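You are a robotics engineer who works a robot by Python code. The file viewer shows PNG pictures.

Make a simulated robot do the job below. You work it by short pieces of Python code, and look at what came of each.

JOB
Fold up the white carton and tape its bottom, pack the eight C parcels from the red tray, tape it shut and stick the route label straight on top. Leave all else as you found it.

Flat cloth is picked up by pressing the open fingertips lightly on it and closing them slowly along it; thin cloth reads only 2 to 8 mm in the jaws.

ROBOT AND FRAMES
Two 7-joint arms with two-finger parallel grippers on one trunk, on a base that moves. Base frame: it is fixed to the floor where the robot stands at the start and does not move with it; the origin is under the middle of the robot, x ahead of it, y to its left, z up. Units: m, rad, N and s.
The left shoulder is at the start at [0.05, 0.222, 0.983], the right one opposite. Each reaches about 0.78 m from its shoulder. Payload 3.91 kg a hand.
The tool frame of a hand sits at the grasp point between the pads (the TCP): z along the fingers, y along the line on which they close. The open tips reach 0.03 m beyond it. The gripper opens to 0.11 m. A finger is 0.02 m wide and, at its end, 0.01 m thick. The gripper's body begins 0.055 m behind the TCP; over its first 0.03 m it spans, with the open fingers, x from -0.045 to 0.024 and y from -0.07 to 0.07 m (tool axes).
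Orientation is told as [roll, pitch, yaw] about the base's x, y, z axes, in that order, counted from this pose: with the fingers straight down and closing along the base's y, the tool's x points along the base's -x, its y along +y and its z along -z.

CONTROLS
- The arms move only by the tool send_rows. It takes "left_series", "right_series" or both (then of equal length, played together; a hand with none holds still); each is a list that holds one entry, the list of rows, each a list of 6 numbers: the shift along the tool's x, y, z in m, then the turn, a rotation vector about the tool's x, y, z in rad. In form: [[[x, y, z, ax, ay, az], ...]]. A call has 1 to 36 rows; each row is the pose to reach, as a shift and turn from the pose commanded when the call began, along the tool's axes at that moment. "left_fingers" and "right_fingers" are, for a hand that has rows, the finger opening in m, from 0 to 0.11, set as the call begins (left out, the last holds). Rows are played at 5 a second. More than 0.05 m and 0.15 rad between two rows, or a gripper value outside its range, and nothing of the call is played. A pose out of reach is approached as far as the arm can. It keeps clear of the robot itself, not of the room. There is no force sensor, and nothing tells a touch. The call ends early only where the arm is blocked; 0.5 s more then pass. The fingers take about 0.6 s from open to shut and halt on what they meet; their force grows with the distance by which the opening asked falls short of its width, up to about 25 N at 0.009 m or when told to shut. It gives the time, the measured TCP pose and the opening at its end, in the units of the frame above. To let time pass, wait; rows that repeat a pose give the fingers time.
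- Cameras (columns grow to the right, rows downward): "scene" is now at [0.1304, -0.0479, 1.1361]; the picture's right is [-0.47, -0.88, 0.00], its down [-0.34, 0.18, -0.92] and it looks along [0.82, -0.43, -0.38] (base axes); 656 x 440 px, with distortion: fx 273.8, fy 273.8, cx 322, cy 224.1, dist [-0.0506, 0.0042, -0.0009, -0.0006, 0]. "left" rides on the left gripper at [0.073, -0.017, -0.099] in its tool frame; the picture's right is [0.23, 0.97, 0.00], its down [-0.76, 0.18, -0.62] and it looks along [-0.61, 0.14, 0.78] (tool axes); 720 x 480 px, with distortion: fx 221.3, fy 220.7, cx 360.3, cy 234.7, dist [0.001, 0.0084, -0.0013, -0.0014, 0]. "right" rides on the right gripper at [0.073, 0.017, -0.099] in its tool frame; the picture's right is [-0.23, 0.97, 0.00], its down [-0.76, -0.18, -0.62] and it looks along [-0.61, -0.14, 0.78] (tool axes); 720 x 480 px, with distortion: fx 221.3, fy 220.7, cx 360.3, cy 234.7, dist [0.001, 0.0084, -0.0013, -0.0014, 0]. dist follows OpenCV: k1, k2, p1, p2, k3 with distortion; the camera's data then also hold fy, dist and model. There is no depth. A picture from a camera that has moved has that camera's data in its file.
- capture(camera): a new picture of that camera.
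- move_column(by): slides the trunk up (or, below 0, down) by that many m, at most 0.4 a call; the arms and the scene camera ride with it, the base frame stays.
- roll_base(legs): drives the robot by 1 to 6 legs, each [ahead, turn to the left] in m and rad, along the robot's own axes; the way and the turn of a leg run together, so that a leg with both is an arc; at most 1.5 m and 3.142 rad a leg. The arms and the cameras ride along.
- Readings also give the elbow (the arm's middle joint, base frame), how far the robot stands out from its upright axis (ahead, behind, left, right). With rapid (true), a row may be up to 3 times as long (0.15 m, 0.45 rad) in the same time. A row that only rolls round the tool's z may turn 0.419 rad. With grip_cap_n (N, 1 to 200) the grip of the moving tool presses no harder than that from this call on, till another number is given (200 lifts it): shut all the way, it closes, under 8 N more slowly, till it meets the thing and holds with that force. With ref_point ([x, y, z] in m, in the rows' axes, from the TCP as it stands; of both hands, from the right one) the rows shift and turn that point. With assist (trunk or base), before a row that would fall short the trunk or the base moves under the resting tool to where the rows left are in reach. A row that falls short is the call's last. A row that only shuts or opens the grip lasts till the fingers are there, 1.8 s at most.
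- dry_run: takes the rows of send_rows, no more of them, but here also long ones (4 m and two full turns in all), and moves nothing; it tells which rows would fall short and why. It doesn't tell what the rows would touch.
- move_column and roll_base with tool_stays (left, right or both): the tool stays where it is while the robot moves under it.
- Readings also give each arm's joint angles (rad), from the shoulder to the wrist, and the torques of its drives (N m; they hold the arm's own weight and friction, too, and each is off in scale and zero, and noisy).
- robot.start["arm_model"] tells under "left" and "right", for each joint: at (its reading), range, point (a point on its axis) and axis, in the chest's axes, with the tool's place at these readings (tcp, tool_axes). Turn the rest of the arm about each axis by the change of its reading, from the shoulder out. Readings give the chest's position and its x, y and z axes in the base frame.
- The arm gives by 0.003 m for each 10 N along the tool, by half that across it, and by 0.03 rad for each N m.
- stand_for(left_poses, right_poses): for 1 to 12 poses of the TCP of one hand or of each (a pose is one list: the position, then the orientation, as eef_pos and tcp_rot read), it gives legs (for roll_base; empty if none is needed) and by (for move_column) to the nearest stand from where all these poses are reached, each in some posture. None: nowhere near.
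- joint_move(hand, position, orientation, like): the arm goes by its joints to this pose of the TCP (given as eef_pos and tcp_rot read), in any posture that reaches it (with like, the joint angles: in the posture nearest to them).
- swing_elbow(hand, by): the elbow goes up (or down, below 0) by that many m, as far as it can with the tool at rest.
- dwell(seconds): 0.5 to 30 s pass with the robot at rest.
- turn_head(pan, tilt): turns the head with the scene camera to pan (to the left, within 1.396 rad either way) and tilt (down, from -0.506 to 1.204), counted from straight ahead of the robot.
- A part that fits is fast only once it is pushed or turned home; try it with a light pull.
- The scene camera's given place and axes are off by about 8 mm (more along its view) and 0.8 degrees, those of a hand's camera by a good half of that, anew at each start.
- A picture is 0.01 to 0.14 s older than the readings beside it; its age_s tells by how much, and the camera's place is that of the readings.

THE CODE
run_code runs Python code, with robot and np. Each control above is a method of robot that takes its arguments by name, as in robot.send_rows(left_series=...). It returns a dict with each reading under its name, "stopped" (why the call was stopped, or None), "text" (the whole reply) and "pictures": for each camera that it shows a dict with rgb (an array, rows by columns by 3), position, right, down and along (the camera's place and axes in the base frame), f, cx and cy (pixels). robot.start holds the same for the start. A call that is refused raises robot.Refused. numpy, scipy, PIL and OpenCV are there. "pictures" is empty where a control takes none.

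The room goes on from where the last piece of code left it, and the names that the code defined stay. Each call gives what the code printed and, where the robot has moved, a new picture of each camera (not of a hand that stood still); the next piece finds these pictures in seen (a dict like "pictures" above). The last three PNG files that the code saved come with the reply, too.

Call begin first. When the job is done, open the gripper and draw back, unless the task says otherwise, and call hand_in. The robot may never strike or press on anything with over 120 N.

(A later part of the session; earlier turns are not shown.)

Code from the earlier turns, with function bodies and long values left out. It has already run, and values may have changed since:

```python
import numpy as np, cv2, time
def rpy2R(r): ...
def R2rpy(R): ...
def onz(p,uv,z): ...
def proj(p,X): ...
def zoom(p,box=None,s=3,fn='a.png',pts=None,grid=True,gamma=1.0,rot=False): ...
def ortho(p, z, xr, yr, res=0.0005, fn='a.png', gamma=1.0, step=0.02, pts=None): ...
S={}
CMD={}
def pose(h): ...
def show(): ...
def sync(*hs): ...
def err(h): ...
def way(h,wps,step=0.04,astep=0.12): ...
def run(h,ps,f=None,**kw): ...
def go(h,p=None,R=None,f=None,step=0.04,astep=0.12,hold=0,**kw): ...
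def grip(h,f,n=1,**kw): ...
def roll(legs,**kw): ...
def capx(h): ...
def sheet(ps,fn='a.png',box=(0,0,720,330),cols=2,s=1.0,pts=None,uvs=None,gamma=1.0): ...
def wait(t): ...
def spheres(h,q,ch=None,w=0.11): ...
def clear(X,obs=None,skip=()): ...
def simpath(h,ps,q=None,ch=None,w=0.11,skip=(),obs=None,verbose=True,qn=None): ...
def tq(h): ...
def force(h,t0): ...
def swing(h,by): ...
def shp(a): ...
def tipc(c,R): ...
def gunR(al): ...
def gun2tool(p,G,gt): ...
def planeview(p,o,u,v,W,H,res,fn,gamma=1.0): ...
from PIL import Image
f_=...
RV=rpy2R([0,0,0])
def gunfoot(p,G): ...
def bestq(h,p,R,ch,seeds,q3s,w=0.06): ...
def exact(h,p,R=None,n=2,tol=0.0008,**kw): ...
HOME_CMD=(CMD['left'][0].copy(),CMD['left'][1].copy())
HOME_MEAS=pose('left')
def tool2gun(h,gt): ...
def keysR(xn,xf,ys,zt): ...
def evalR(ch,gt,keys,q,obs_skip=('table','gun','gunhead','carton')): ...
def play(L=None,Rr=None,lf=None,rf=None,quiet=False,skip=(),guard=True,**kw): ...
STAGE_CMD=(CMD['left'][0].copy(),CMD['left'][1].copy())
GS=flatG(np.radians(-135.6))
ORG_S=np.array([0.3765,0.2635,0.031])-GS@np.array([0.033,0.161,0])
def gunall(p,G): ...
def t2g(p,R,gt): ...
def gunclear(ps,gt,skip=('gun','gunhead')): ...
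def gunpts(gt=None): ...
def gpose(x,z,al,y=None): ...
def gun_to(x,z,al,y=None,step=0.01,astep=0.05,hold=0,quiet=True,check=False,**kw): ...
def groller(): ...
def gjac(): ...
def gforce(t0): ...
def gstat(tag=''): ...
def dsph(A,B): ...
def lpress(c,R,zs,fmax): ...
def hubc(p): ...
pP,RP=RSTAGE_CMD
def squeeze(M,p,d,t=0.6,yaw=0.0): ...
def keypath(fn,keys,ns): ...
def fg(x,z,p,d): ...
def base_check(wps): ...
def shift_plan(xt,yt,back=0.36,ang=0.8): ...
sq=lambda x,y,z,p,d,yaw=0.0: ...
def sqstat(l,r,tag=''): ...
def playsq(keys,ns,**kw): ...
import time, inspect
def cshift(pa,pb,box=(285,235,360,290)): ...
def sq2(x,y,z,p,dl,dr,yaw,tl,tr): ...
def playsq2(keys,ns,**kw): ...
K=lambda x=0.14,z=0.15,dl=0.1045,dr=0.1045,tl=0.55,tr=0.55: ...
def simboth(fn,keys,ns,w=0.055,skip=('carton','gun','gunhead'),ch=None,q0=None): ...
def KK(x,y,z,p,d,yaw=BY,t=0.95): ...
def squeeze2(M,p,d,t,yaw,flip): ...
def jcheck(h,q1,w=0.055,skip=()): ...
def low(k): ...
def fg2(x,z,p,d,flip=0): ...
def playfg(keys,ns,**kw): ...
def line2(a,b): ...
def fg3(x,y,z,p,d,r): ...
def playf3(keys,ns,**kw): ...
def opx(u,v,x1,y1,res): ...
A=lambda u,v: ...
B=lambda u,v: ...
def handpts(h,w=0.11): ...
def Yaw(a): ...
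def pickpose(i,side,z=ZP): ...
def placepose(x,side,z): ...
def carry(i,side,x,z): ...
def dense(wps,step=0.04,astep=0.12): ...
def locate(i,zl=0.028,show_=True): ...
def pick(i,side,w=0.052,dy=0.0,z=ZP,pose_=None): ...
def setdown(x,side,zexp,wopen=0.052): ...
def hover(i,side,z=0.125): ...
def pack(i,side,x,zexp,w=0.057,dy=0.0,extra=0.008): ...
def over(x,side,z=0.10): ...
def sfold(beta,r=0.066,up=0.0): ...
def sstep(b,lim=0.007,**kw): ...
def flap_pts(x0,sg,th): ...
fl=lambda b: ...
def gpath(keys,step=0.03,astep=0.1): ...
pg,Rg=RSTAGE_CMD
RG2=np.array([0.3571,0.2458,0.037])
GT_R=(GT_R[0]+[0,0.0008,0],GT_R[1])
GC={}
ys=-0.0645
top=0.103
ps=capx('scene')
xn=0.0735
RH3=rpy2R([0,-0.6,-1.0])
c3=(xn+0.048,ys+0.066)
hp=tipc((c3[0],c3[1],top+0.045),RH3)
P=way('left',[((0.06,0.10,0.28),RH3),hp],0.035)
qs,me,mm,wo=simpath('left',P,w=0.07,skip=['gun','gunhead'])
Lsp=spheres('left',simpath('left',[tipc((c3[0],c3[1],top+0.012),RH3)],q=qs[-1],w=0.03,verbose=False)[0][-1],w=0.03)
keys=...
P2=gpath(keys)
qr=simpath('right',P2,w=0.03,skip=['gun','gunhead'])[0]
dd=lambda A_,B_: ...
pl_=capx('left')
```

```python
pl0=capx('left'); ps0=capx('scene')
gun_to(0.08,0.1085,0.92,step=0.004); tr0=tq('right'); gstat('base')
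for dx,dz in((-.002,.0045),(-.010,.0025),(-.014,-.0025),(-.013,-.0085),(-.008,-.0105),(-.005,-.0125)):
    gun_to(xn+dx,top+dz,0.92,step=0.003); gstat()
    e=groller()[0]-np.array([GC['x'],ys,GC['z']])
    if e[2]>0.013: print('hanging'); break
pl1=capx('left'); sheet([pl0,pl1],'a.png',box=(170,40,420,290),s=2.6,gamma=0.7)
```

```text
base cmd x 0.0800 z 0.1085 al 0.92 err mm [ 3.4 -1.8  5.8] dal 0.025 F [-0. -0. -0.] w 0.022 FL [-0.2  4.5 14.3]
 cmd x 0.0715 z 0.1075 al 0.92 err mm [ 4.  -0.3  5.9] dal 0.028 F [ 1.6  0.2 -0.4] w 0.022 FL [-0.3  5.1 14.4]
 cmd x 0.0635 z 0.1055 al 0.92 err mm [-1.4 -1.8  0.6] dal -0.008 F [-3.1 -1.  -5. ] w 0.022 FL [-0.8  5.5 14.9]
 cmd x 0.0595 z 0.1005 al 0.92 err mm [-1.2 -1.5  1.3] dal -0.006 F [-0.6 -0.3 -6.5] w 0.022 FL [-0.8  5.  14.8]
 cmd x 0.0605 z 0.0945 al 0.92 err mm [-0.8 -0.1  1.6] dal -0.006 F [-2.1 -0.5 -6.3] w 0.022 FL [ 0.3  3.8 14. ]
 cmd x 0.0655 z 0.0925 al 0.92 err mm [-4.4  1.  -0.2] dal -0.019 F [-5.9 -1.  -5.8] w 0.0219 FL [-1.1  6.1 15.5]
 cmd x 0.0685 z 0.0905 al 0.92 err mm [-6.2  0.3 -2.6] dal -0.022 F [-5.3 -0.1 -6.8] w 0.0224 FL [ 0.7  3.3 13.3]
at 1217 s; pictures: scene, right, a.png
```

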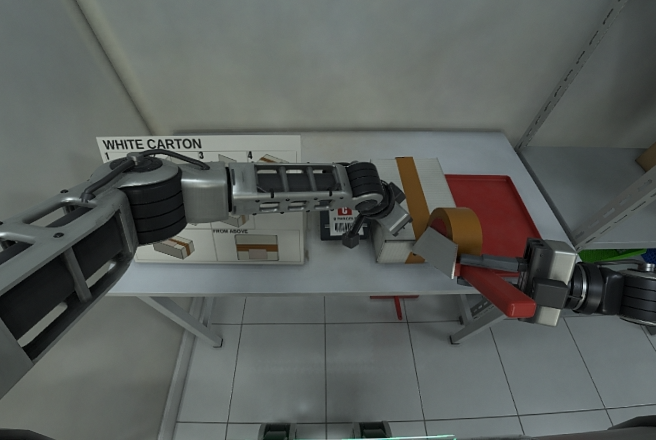

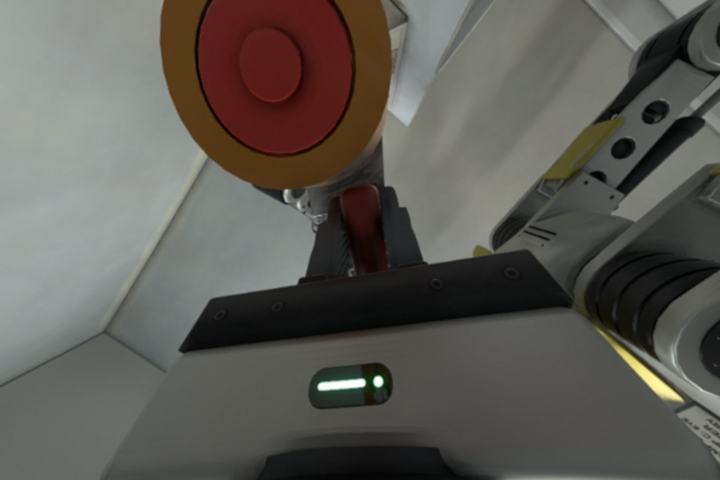

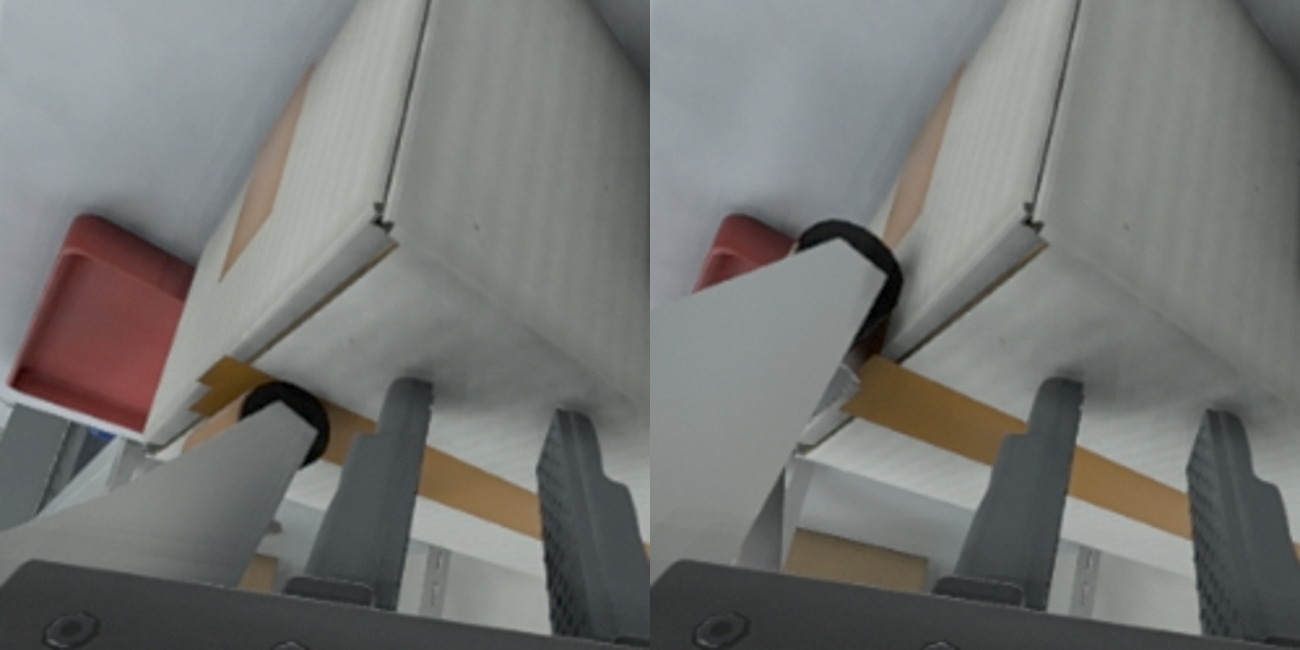

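```python
ims=[]
for z in(0.08,0.07,0.06,0.05):
    gun_to(xn-0.005,z,0.92,step=0.003); gstat(); ims.append(capx('left'))
sheet(ims,'a.png',box=(170,20,420,270),s=2.4,gamma=0.7); print(hubc(capx('right')))
```

```text
cmd x 0.0685 z 0.0800 al 0.92 err mm [-4.4  0.3 -1.2] dal -0.022 F [-5.3 -0.5 -5.9] w 0.0224 FL [-0.5  5.  14.7]
 cmd x 0.0685 z 0.0700 al 0.92 err mm [-5.4  0.9 -2.1] dal -0.022 F [-4.5 -0.1 -6.7] w 0.0224 FL [-0.3  5.4 15.1]
 cmd x 0.0685 z 0.0600 al 0.92 err mm [-3.8  0.2 -2. ] dal -0.021 F [-4.3  0.1 -6.8] w 0.0224 FL [-0.   4.8 14.8]
 cmd x 0.0685 z 0.0500 al 0.92 err mm [-3.3 -0.7 -1. ] dal -0.020 F [-4.2  0.3 -7.1] w 0.0224 FL [ 0.2  4.3 14. ]
(np.int64(199), np.int64(353), np.int64(153), np.float64(276.2), np.float64(70.1))
at 1222 s; pictures: scene, right, a.png
```

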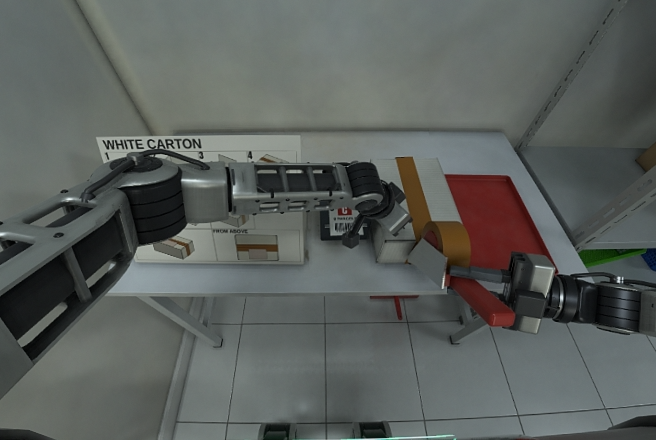

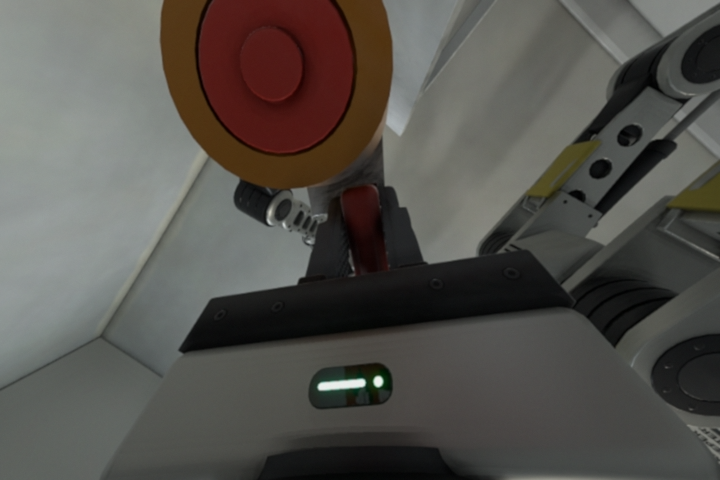

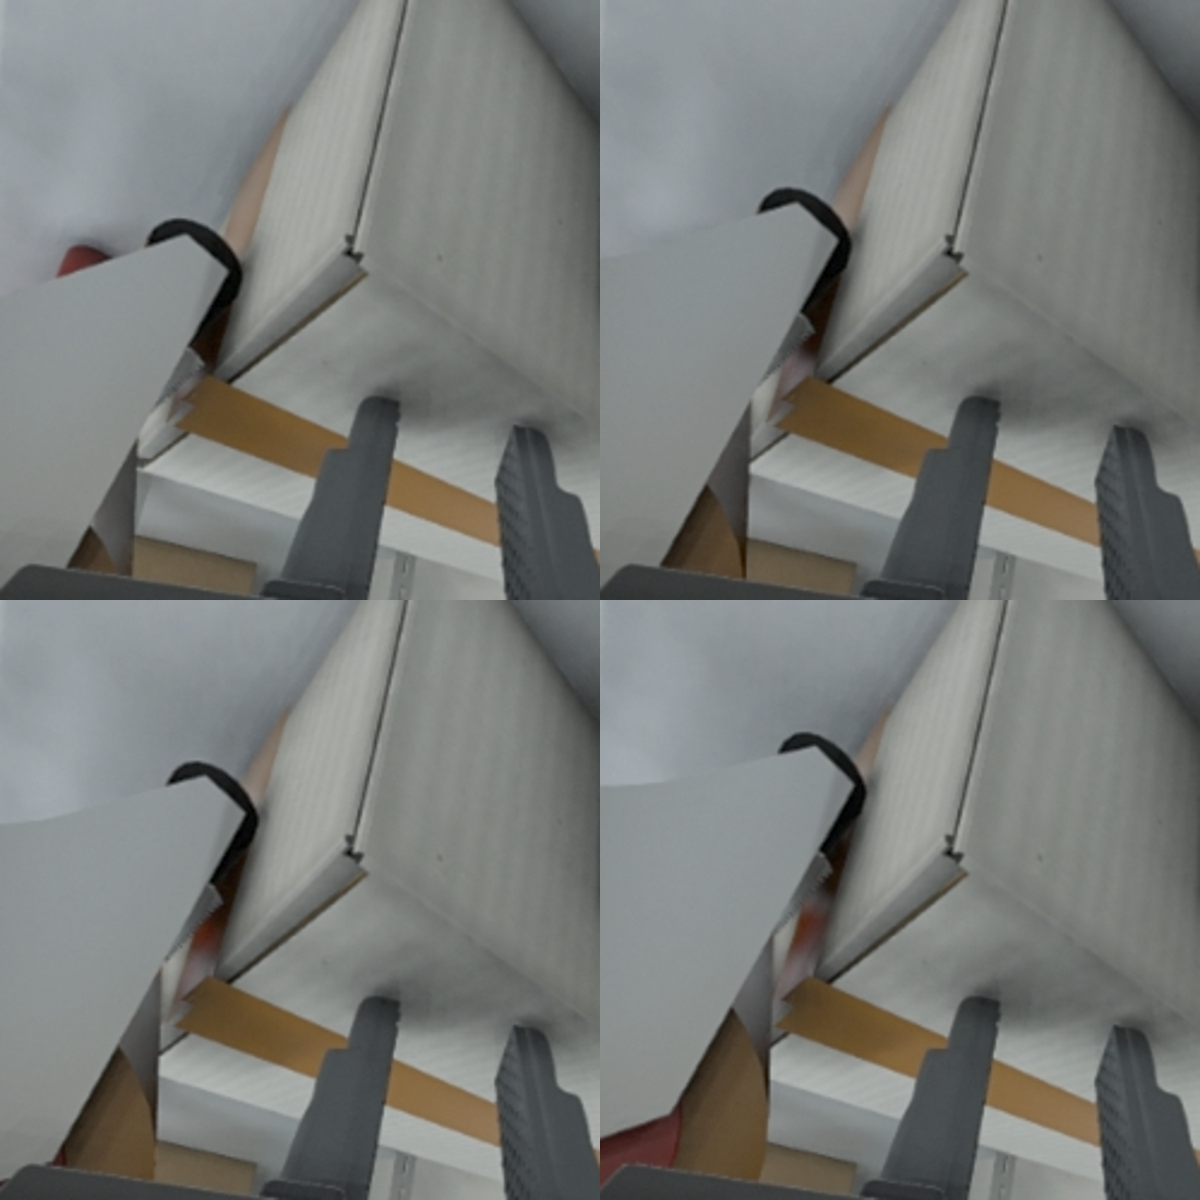

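```python
gun_to(xn-0.005,0.047,0.92,step=0.003,hold=1); gstat(); pa=capx('left')
gun_to(xn-0.007,0.047,0.8,step=0.003,astep=0.03); gstat()
gun_to(xn-0.008,0.047,0.68,step=0.003,astep=0.03); gstat(); pb=capx('left')
gun_to(xn-0.009,0.047,0.6,step=0.003,astep=0.02); gstat(); pc=capx('left')
sheet([pa,pb,pc],'a.png',box=(215,50,315,210),s=4.2,gamma=0.6,cols=3)
```

```text
cmd x 0.0685 z 0.0470 al 0.92 err mm [-4.   0.7 -1.9] dal -0.021 F [-3.7  0.5 -7.1] w 0.0224 FL [ 0.2  4.4 14.6]
 cmd x 0.0665 z 0.0470 al 0.80 err mm [-1.6  0.2 -0.4] dal -0.008 F [-3.4 -0.2 -7.5] w 0.0224 FL [-0.9  5.5 15.5]
 cmd x 0.0655 z 0.0470 al 0.68 err mm [-3.1 -1.9  1.2] dal -0.007 F [-4.7 -0.6 -7.7] w 0.0224 FL [ 0.9  3.6 13.5]
 cmd x 0.0645 z 0.0470 al 0.60 err mm [-6.7  0.   2.6] dal -0.014 F [-10.2  -2.7  -1.1] w 0.0224 FL [ 0.1  5.1 15. ]
at 1226 s; pictures: scene, right, a.png
```

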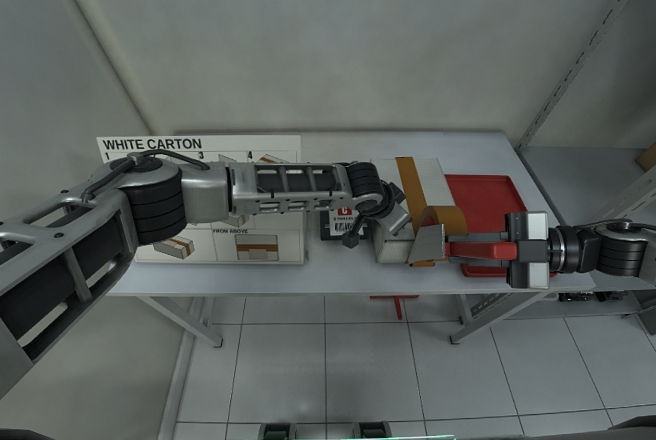

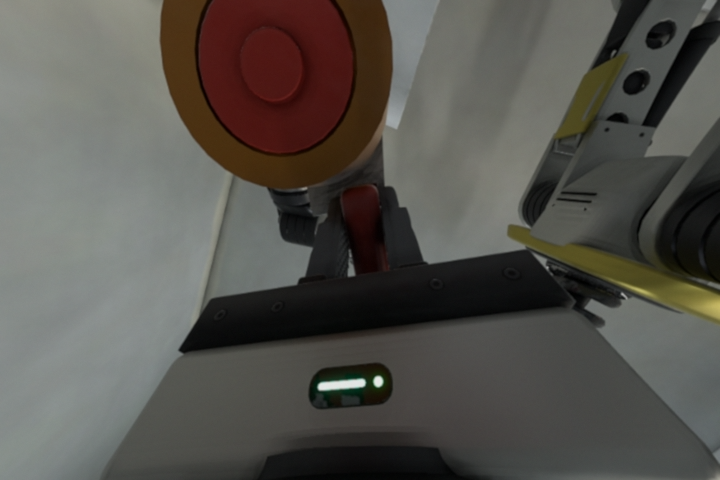

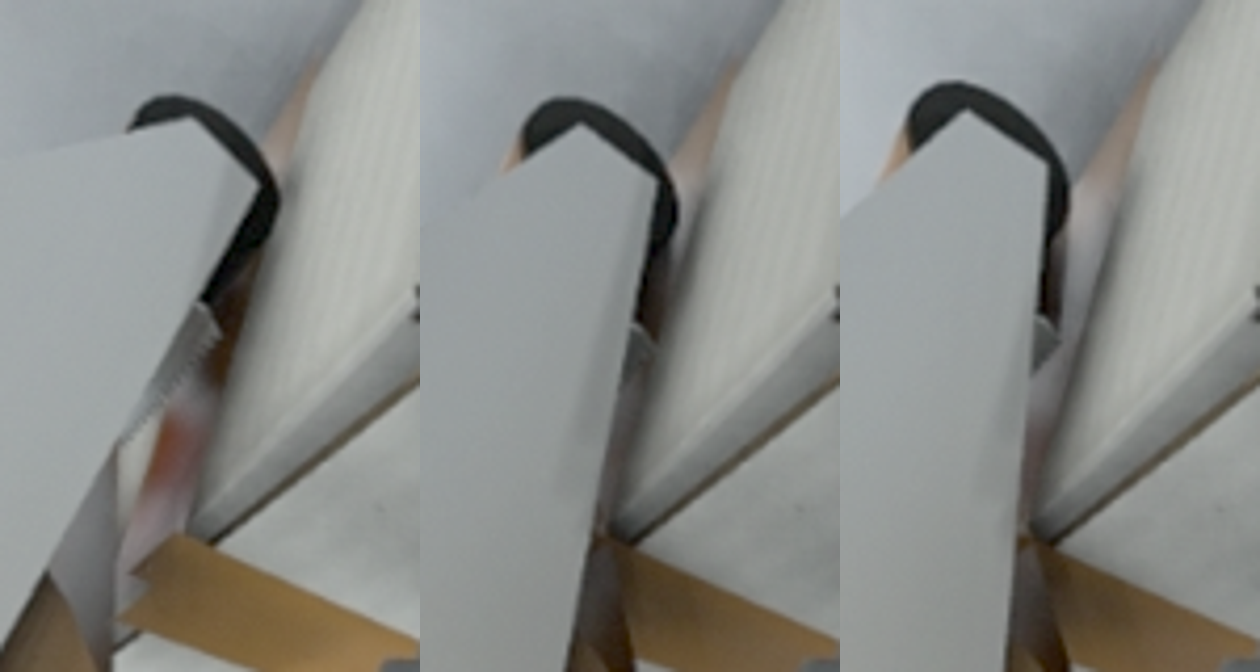

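```python
gun_to(xn-0.0115,0.047,0.55,step=0.003,astep=0.02,hold=1); gstat(); pa=capx('left')
gun_to(xn-0.022,0.047,0.55,step=0.003); gstat(); pb=capx('left')
gun_to(xn-0.035,0.047,0.55,step=0.003); gstat(); pc=capx('left')
sheet([pa,pb,pc],'a.png',box=(190,40,310,210),s=3.6,gamma=0.6,cols=3)
```

```text
cmd x 0.0620 z 0.0470 al 0.55 err mm [-5.1  0.   2.5] dal -0.010 F [-10.3  -2.7  -1.2] w 0.0224 FL [ 1.2  3.7 13.4]
 cmd x 0.0515 z 0.0470 al 0.55 err mm [-0.1 -2.8  1.8] dal 0.004 F [-1.7 -0.6 -8.5] w 0.0221 FL [-0.9  5.4 15.5]
 cmd x 0.0385 z 0.0470 al 0.55 err mm [-1.  -1.7  0.9] dal 0.004 F [-2.  -0.5 -8.3] w 0.0221 FL [ 0.3  3.9 13.9]
at 1230 s; pictures: scene, right, a.png
```

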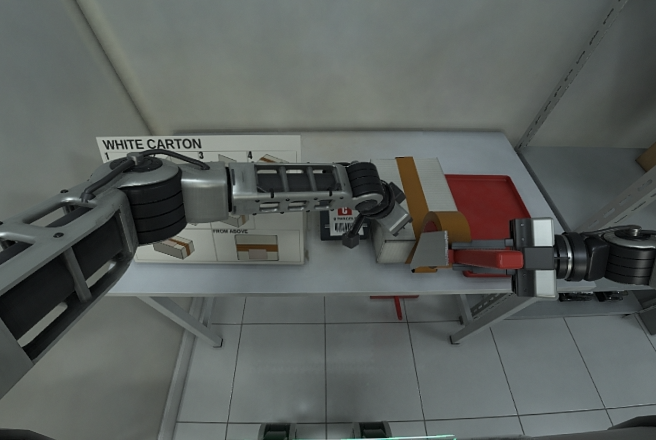

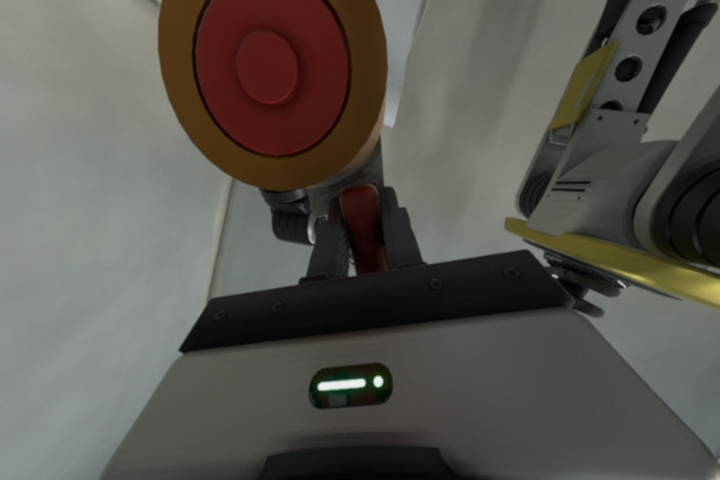

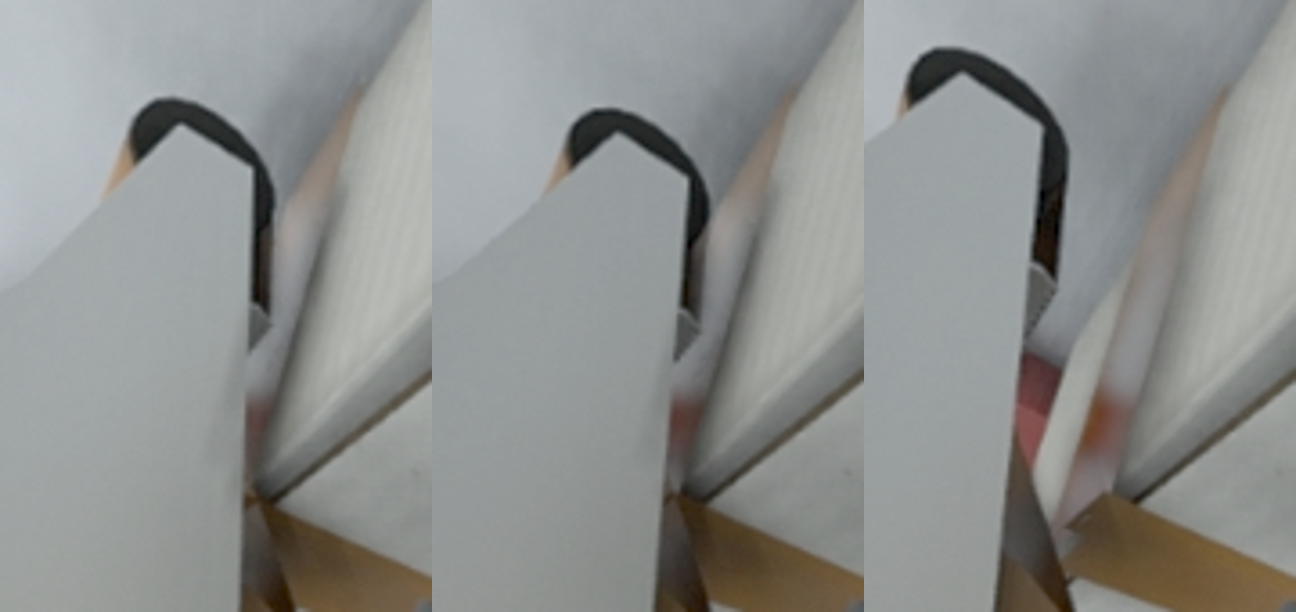

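```python
gun_to(xn-0.05,0.08,0.55,step=0.015,check=True)
gun_to(0.04,0.2,0.3,y=-0.15,step=0.03,astep=0.08,check=True)
go('left',CMD['left'][0]+[0,0,0.03],step=0.008,quiet=True,skip=('carton',))
go('left',(0.02,0.0,0.2),rpy2R([0,-0.6,-0.5]),f=0.11,quiet=True,skip=('carton',),hold=1)
pl_=capx('left'); ps=capx('scene'); show()
zoom(ps,(355,145,485,275),7,'a.png',gamma=0.7)
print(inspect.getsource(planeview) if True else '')
```

```text
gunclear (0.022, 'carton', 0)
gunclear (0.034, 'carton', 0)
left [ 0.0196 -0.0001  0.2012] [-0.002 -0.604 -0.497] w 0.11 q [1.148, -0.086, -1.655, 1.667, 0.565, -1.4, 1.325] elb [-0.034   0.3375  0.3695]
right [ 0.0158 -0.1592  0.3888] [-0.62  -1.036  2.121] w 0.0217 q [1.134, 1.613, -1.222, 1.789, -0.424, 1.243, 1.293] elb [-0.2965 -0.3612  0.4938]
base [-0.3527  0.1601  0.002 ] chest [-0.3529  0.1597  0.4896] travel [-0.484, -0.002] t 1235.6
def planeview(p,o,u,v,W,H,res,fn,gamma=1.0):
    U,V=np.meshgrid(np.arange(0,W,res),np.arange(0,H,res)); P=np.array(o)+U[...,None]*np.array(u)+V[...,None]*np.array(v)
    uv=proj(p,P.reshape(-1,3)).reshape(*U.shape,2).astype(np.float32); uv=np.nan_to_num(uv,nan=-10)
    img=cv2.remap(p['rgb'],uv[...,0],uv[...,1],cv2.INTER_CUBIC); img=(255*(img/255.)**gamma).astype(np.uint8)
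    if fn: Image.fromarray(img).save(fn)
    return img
at 1236 s; pictures: scene, right, left, a.png
```

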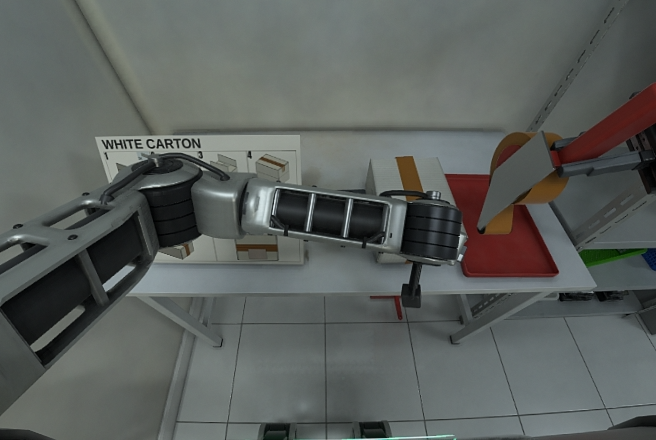

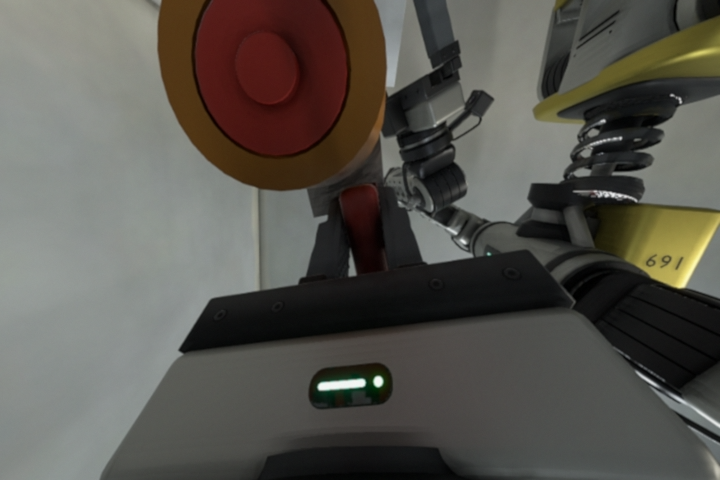

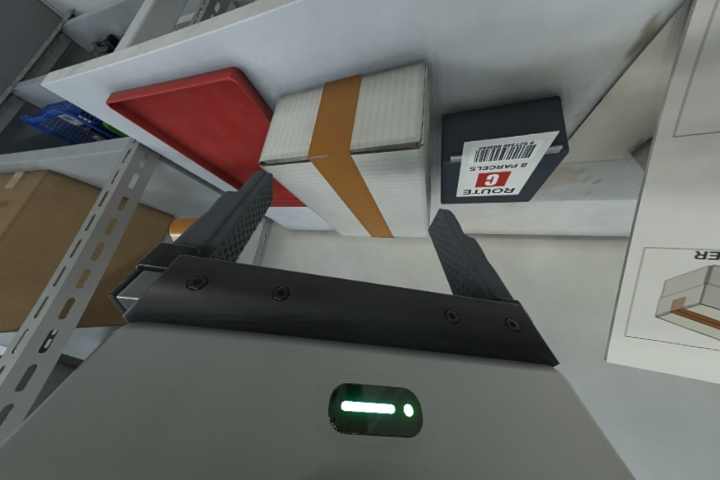

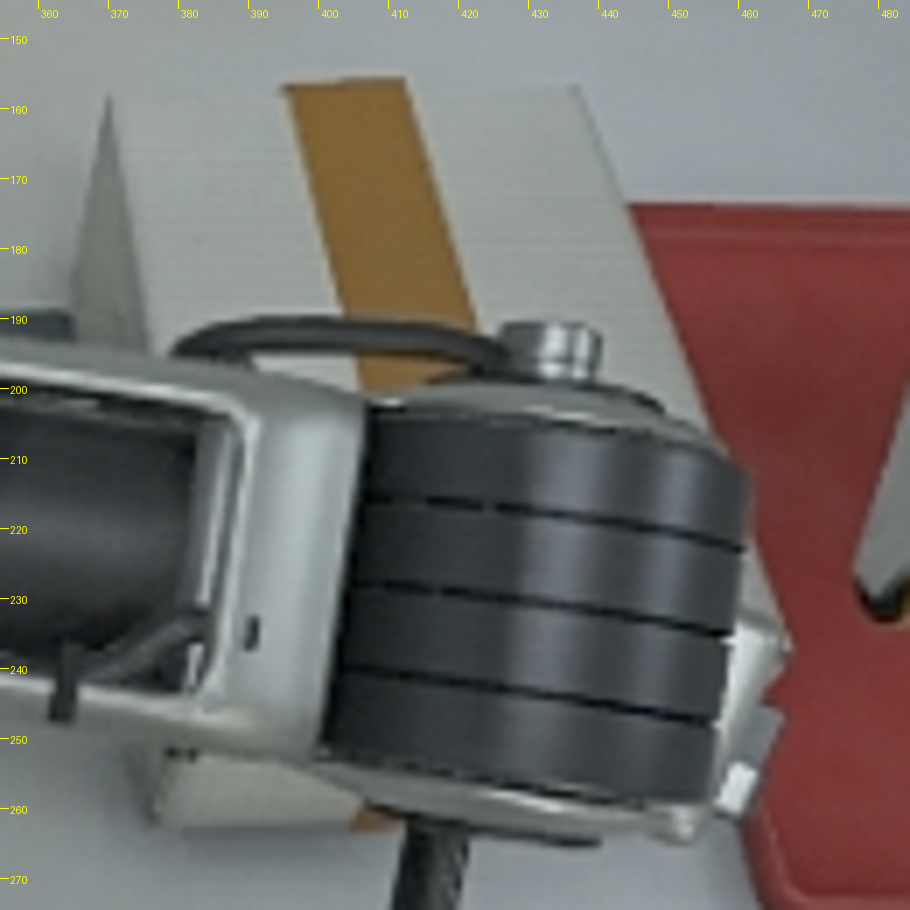

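```python
go('left',(0.03,-0.04,0.125),rpy2R([0,-0.6,-0.35]),quiet=True,hold=1,skip=()); pl_=capx('left')
img=planeview(pl_,(0.0735,0.0,0.115),(0,-1,0),(0,0,-1),0.13,0.12,0.00015,None,gamma=0.7)
f_=img.astype(float); g_=np.clip((f_-f_[250:700,330:560].mean((0,1)))*6+128,0,255).astype(np.uint8)
Image.fromarray(np.hstack([img[:,150:750],g_[:,150:750]])).save('a.png')
prof=f_[:,330:540].mean(1); print([(round(0.115-i*0.00015,3),int(prof[i,0])) for i in range(60,780,30)])
```

```text
Traceback (most recent call last):
  File "code271", line 1, in <module>
    go('left',(0.03,-0.04,0.125),rpy2R([0,-0.6,-0.35]),quiet=True,hold=1,skip=()); pl_=capx('left')
    ~~^^^^^^^^^^^^^^^^^^^^^^^^^^^^^^^^^^^^^^^^^^^^^^^^^^^^^^^^^^^^^^^^^^^^^^^^^^^
  File "code131", line 7, in play
    if worst[0]<GUARD['min'] or me>GUARD.get('ik',0.012): raise RuntimeError('guard %s %s ikerr %.3f'%(h,worst,me))
                                                          ^^^^^^^^^^^^^^^^^^^^^^^^^^^^^^^^^^^^^^^^^^^^^^^^^^^^^^^^^
RuntimeError: guard left (0.001, 'carton', 2) ikerr 0.000
at 1236 s; pictures: none, as the robot has not moved
```

```python
go('left',(0.005,-0.04,0.125),rpy2R([0,-0.6,-0.35]),quiet=True,hold=1); pl_=capx('left')
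img=planeview(pl_,(0.0735,0.0,0.115),(0,-1,0),(0,0,-1),0.13,0.12,0.00015,None,gamma=0.7)
f_=img.astype(float); g_=np.clip((f_-f_[250:700,330:560].mean((0,1)))*6+128,0,255).astype(np.uint8)
Image.fromarray(np.hstack([img[:,150:750],g_[:,150:750]])).save('a.png')
prof=f_[:,330:540].mean(1); print([(round(0.115-i*0.00015,3),int(prof[i,0])) for i in range(60,780,30)])
```

```text
[(0.106, 128), (0.102, 126), (0.097, 127), (0.092, 128), (0.088, 128), (0.084, 129), (0.079, 130), (0.075, 130), (0.07, 130), (0.066, 130), (0.061, 130), (0.057, 130), (0.052, 130), (0.048, 130), (0.043, 130), (0.039, 128), (0.034, 126), (0.03, 125), (0.025, 123), (0.021, 119), (0.016, 116), (0.012, 109), (0.007, 103), (0.003, 92)]
at 1237 s; pictures: scene, left, a.png
```

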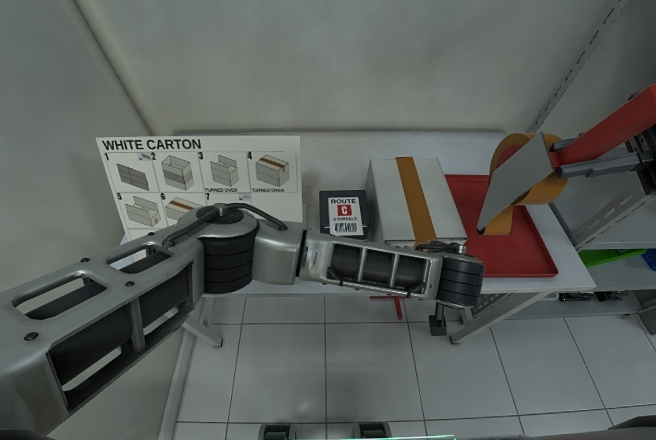

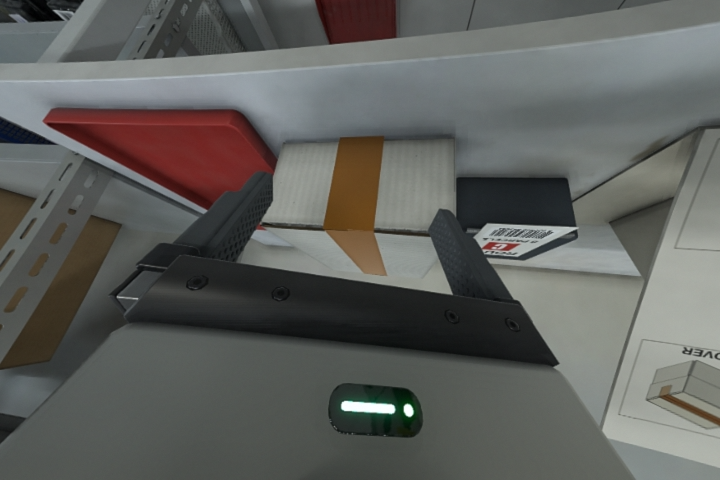

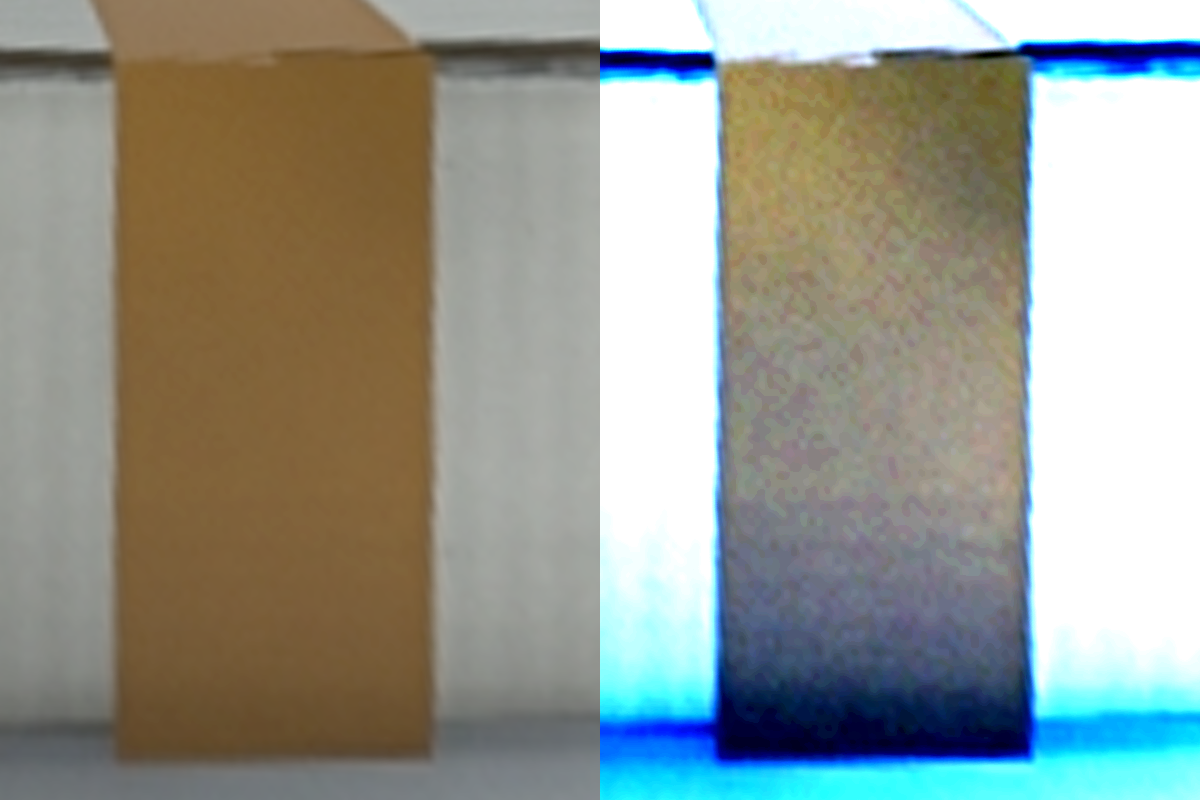

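```python
run('left',way('left',[((-0.01,0.02,0.24),rpy2R([0,-0.5,-0.35])),((-0.03,0.2,0.37),rpy2R([0,-0.2,-0.1])),((-0.04,0.37,0.40),RV)],0.035),0.03,quiet=True)
gun_to(0.08,0.2,0.15,y=-0.1,step=0.03,check=True)
b_=S['robot x, y, heading']; print(base_check([tuple(b_),(-0.166,b_[1],0)]))
roll([[-0.166-b_[0],-b_[2]]]); wait(.5); sync(); print(groller())
P=way('right',[gun2tool((0.38,ys,0.19),gunR(0.1),GT_R),((0.37,0.02,0.35),Rg),((0.37,0.10,0.30),Rg),((0.375,0.215,0.16),Rg)],0.035,0.1)
qs,me,mm,wo=simpath('right',P,w=0.03,skip=['gun','gunhead','table']); gc=gunclear(P,GT_R); print(gc)
if gc[0]>0.02 and me<0.003: run('right',P,quiet=True); swing('right',0.04); show(); print(hubc(capx('right')))
```

```text
gunclear (0.084, 'carton', 1)
(0.07, 'lwall', 'left', array([-0.35,  0.16,  0.  ]))
base [-0.1687  0.1622  0.001 ]
(array([ 0.2668, -0.102 ,  0.1996]), 0.149)
right n 39 ikerr 0.000 margin 0.43 clear (0.049, 'card', 37) q [ 1.22  0.13 -1.58  1.16 -2.02  0.96  0.35]
(0.041, 'wall', 22)
right q [1.22, 0.134, -1.571, 1.185, -2.037, 0.969, 0.363] elb [ 0.1647 -0.0832  0.3871] (0.04, 'card')
left [0.147  0.3704 0.4012] [ 0.     0.    -0.002] w 0.0306 q [1.66, 1.042, -1.26, 2.274, 1.864, -1.833, 1.276] elb [0.0498 0.6313 0.5151]
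right [0.3731 0.2159 0.1637] [ 0.001  0.455 -2.368] w 0.0217 q [1.22, 0.134, -1.571, 1.185, -2.037, 0.969, 0.363] elb [ 0.1647 -0.0832  0.3871]
base [-0.1669  0.1617  0.002 ] chest [-0.1677  0.1603  0.4911] travel [-0.485, -0.003] t 1255.6
(np.int64(196), np.int64(346), np.int64(155), np.float64(270.7), np.float64(71.7))
at 1256 s; pictures: scene, right, left
```

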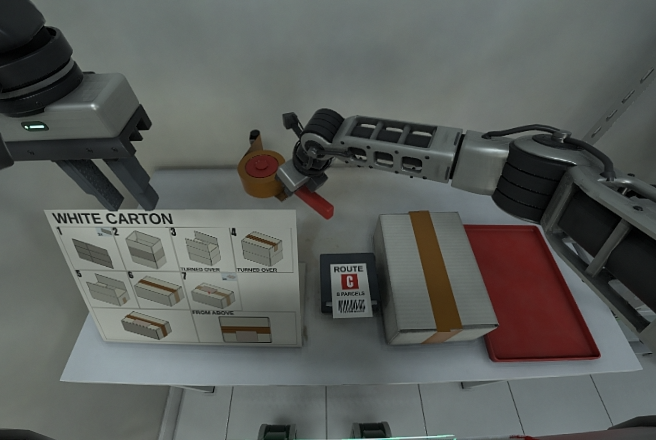

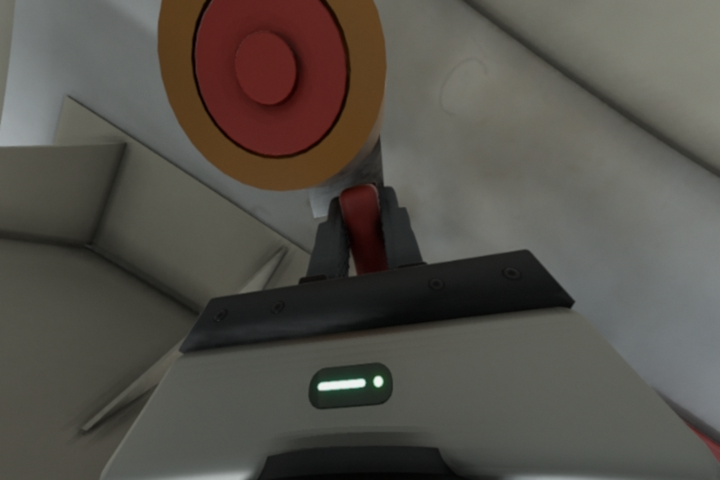

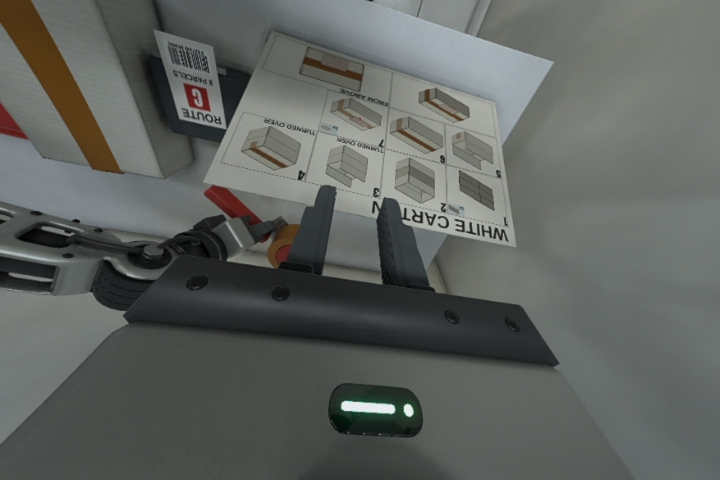

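```python
swing('right',0.05)
simpath('right',way('right',[(RG2+[0,0,0.06],Rg),(RG2,Rg)],0.02),w=0.06,skip=['gun','gunhead','table'])
go('right',RG2+[0,0,0.06],Rg,step=0.025,quiet=True); go('right',RG2+[0,0,0.018],Rg,step=0.012,quiet=True)
e=err('right')[0]; tgt=RG2-0.7*e*[1,1,0]; go('right',tgt+[0,0,0.011],Rg,quiet=True); tr0=tq('right')
for dz in(0.006,0.003,0.0005,-0.002,-0.0045,-0.007):
    go('right',tgt+[0,0,dz],Rg,quiet=True); F=force('right',tr0); print(dz,pose('right')[0],np.round(err('right')[0]*1000,1),np.round(F,1),np.round(err('right')[1],3))
    if F[2]>6: break
print(clear(spheres('right',S['right_joint angles'],w=0.06),skip=['gun','gunhead','table']))
```

```text
right q [1.229, 0.136, -1.581, 1.187, -2.026, 0.965, 0.368] elb [ 0.1647 -0.083   0.3921] (0.04, 'card')
right n 7 ikerr 0.000 margin 0.30 clear (0.022, 'card', 4) q [ 1.   -0.1  -1.65  0.73 -2.07  0.71  0.23]
0.006 [0.3559 0.2454 0.0457] [-1.9  0.4  2.7] [-1.5 -1.6  2.8] [ 0.003 -0.004 -0.001]
0.003 [0.3573 0.2448 0.0426] [-0.5 -0.2  2.6] [-2.6 -3.5  4.1] [ 0.004 -0.003 -0.001]
0.0005 [0.3577 0.2466 0.0417] [-0.1  1.6  4.2] [-1.1 -1.5  2.6] [ 0.004 -0.003 -0.001]
-0.002 [0.3569 0.2451 0.0384] [-0.9  0.1  3.4] [-1.  -1.2  2.9] [ 0.004 -0.003 -0.001]
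-0.0045 [0.3575 0.2462 0.0362] [-0.3  1.2  3.7] [-3.9 -5.   9.5] [ 0.003 -0.004 -0.002]
(0.024, 'cardleg')
at 1263 s; pictures: scene, right
```

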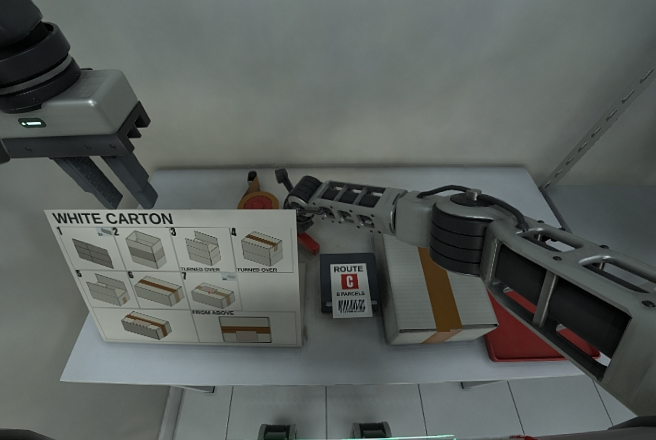

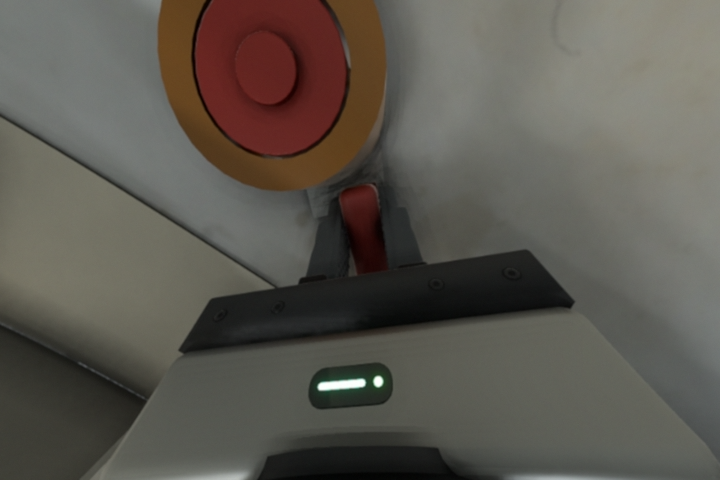

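```python
go('right',tgt+[0,0,-0.003],Rg,quiet=True); grip('right',0.05,n=3,quiet=True)
go('right',RG2+[0,0,0.06],Rg,step=0.015,hold=1,quiet=True); pr_=capx('right')
Hh=np.array([[0.033+s*0.011,a,0.015] for s in(-1,1) for a in(0.165,0.2,0.24)]+[[0.06,0.104,0.026]])@GS.T+ORG_S
zoom(pr_,(150,0,600,300),2.2,'b.png',pts=proj(pr_,Hh),gamma=0.7)
P=way('right',[((0.385,0.20,0.17),Rg),((0.39,0.08,0.22),Rg),((0.385,-0.05,0.16),Yaw(np.pi+0.3))],0.035)
run('right',P+[P[-1]],0.11,quiet=True); show(); pr_=capx('right')
img=planeview(pr_,(0.3395,-0.17,0.125),(0,1,0),(0,0,-1),0.21,0.135,0.0002,'a.png',gamma=0.6)
```

```text
left [0.1464 0.3708 0.4049] [ 0.     0.    -0.003] w 0.0306 q [1.665, 1.04, -1.257, 2.271, 1.869, -1.838, 1.276] elb [0.0494 0.6279 0.5109]
right [ 0.3835 -0.0487  0.1614] [-0.006  0.002 -2.845] w 0.1102 q [1.299, 0.52, -1.567, 1.108, -1.724, 1.346, 0.309] elb [ 0.1392 -0.1934  0.4188]
base [-0.1669  0.1617  0.002 ] chest [-0.1665  0.1591  0.4906] travel [-0.485, -0.003] t 1269.8
at 1270 s; pictures: scene, right, b.png, a.png
```

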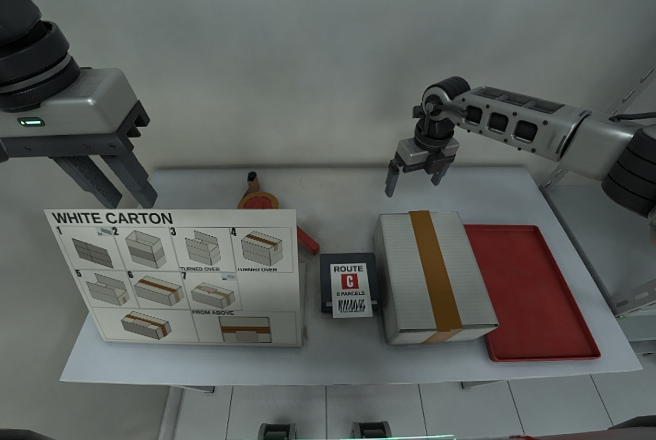

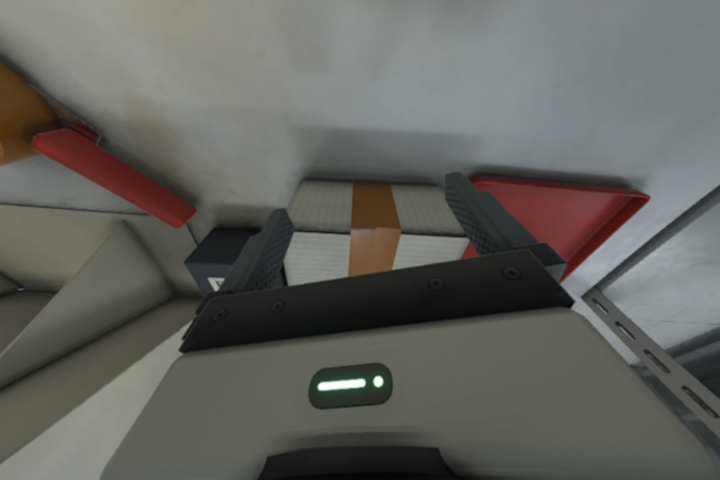

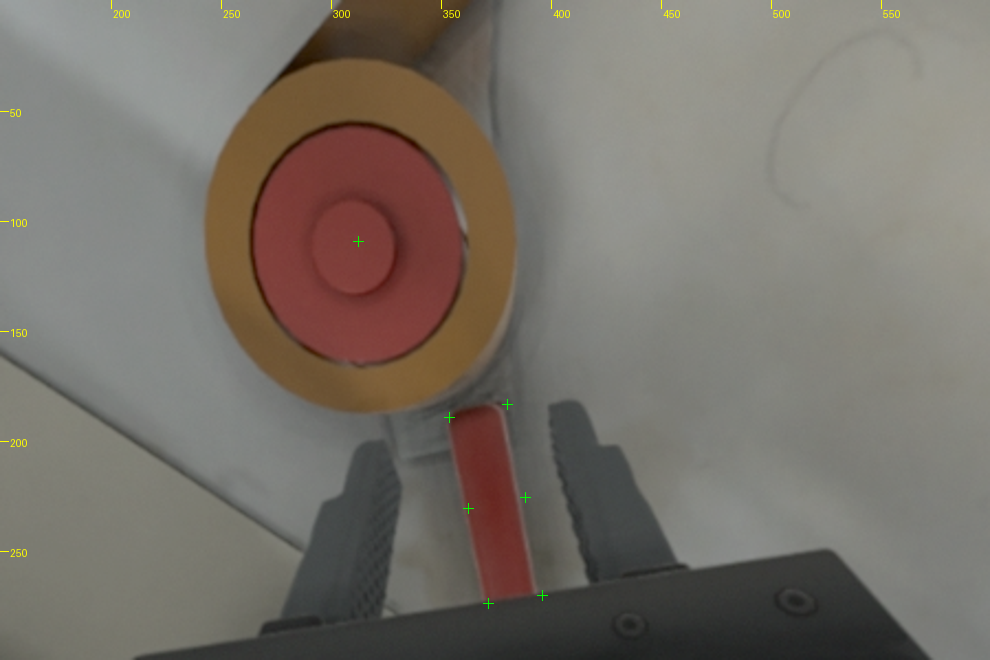

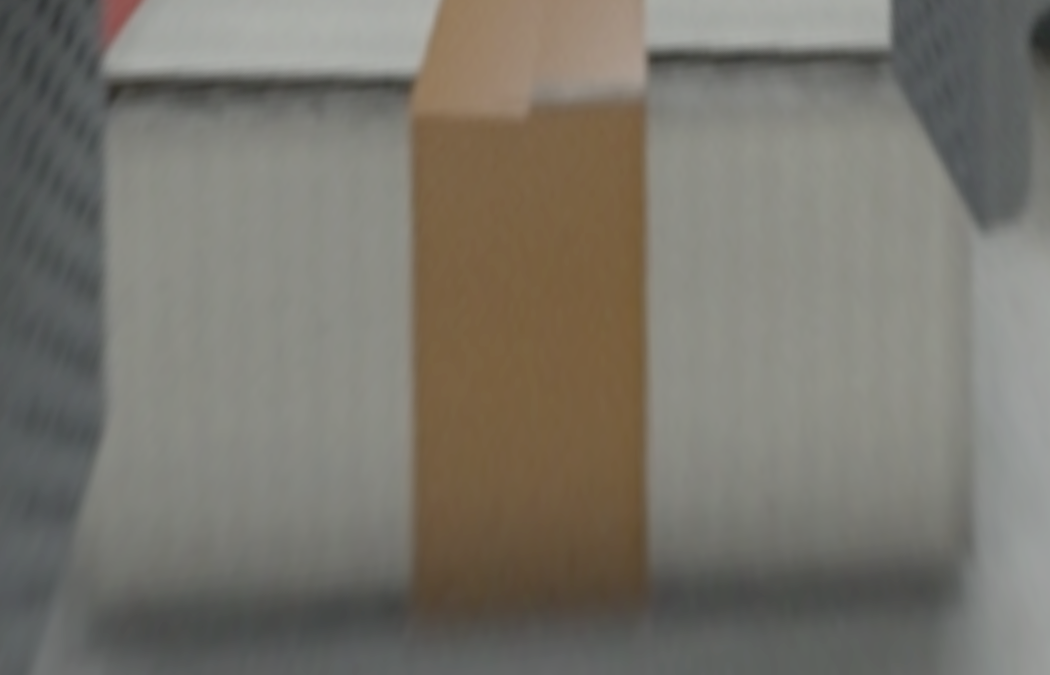

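```python
go('right',(0.33,-0.12,0.30),Yaw(np.pi+0.5),f=0.03,quiet=True); go('right',(0.29,-0.10,0.40),RP,quiet=True)
pS_,RS_=STAGE_CMD; print(pS_,R2rpy(RS_),HOME_CMD,HOME_MEAS)
run('left',way('left',[((0.33,0.29,0.39),RS_),((0.366,0.251,0.30),RS_)],0.035),0.06,quiet=True); swing('left',0.1)
go('left',(0.366,0.251,0.2),RS_,step=0.03,quiet=True); swing('left',0.1)
simpath('left',way('left',[((0.366,0.251,0.038),RS_)],0.02),w=0.06,skip=['gun','gunhead','table']); show()
```

```text
[0.3664 0.2475 0.0375] [ 0.001  -0.005   0.7832] (array([0.3739, 0.5   , 0.0393]), array([[-0.,  1.,  0.],
       [ 1.,  0.,  0.],
       [ 0.,  0., -1.]])) (array([0.3735, 0.4999, 0.0387]), array([[ 0.0022,  1.    ,  0.001 ],
       [ 1.    , -0.0022, -0.005 ],
       [-0.005 ,  0.001 , -1.    ]]))
left q [1.916, 0.236, -2.178, 1.236, 2.082, -1.229, 1.588] elb [0.1633 0.4352 0.5806] (0.087, 'card')
left q [1.834, 0.08, -2.494, 1.169, 2.292, -0.935, 1.494] elb [0.1733 0.3948 0.5538] (0.072, 'cardleg')
left n 9 ikerr 0.000 margin 0.03 clear (0.024, 'card', 8) q [ 1.35 -0.04 -2.53  0.69  2.26 -0.84  1.36]
left [0.3668 0.251  0.2026] [ 0.003 -0.008  0.782] w 0.0605 q [1.834, 0.08, -2.494, 1.169, 2.292, -0.935, 1.494] elb [0.1733 0.3948 0.5538]
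right [ 0.2882 -0.1007  0.4018] [ 0.     0.452 -2.366] w 0.0295 q [1.588, 1.192, -1.312, 1.922, -1.454, 1.375, -0.031] elb [ 0.0132 -0.3342  0.4983]
base [-0.1669  0.1617  0.002 ] chest [-0.1667  0.1594  0.4913] travel [-0.485, -0.003] t 1278.9
at 1279 s; pictures: scene, right, left
```

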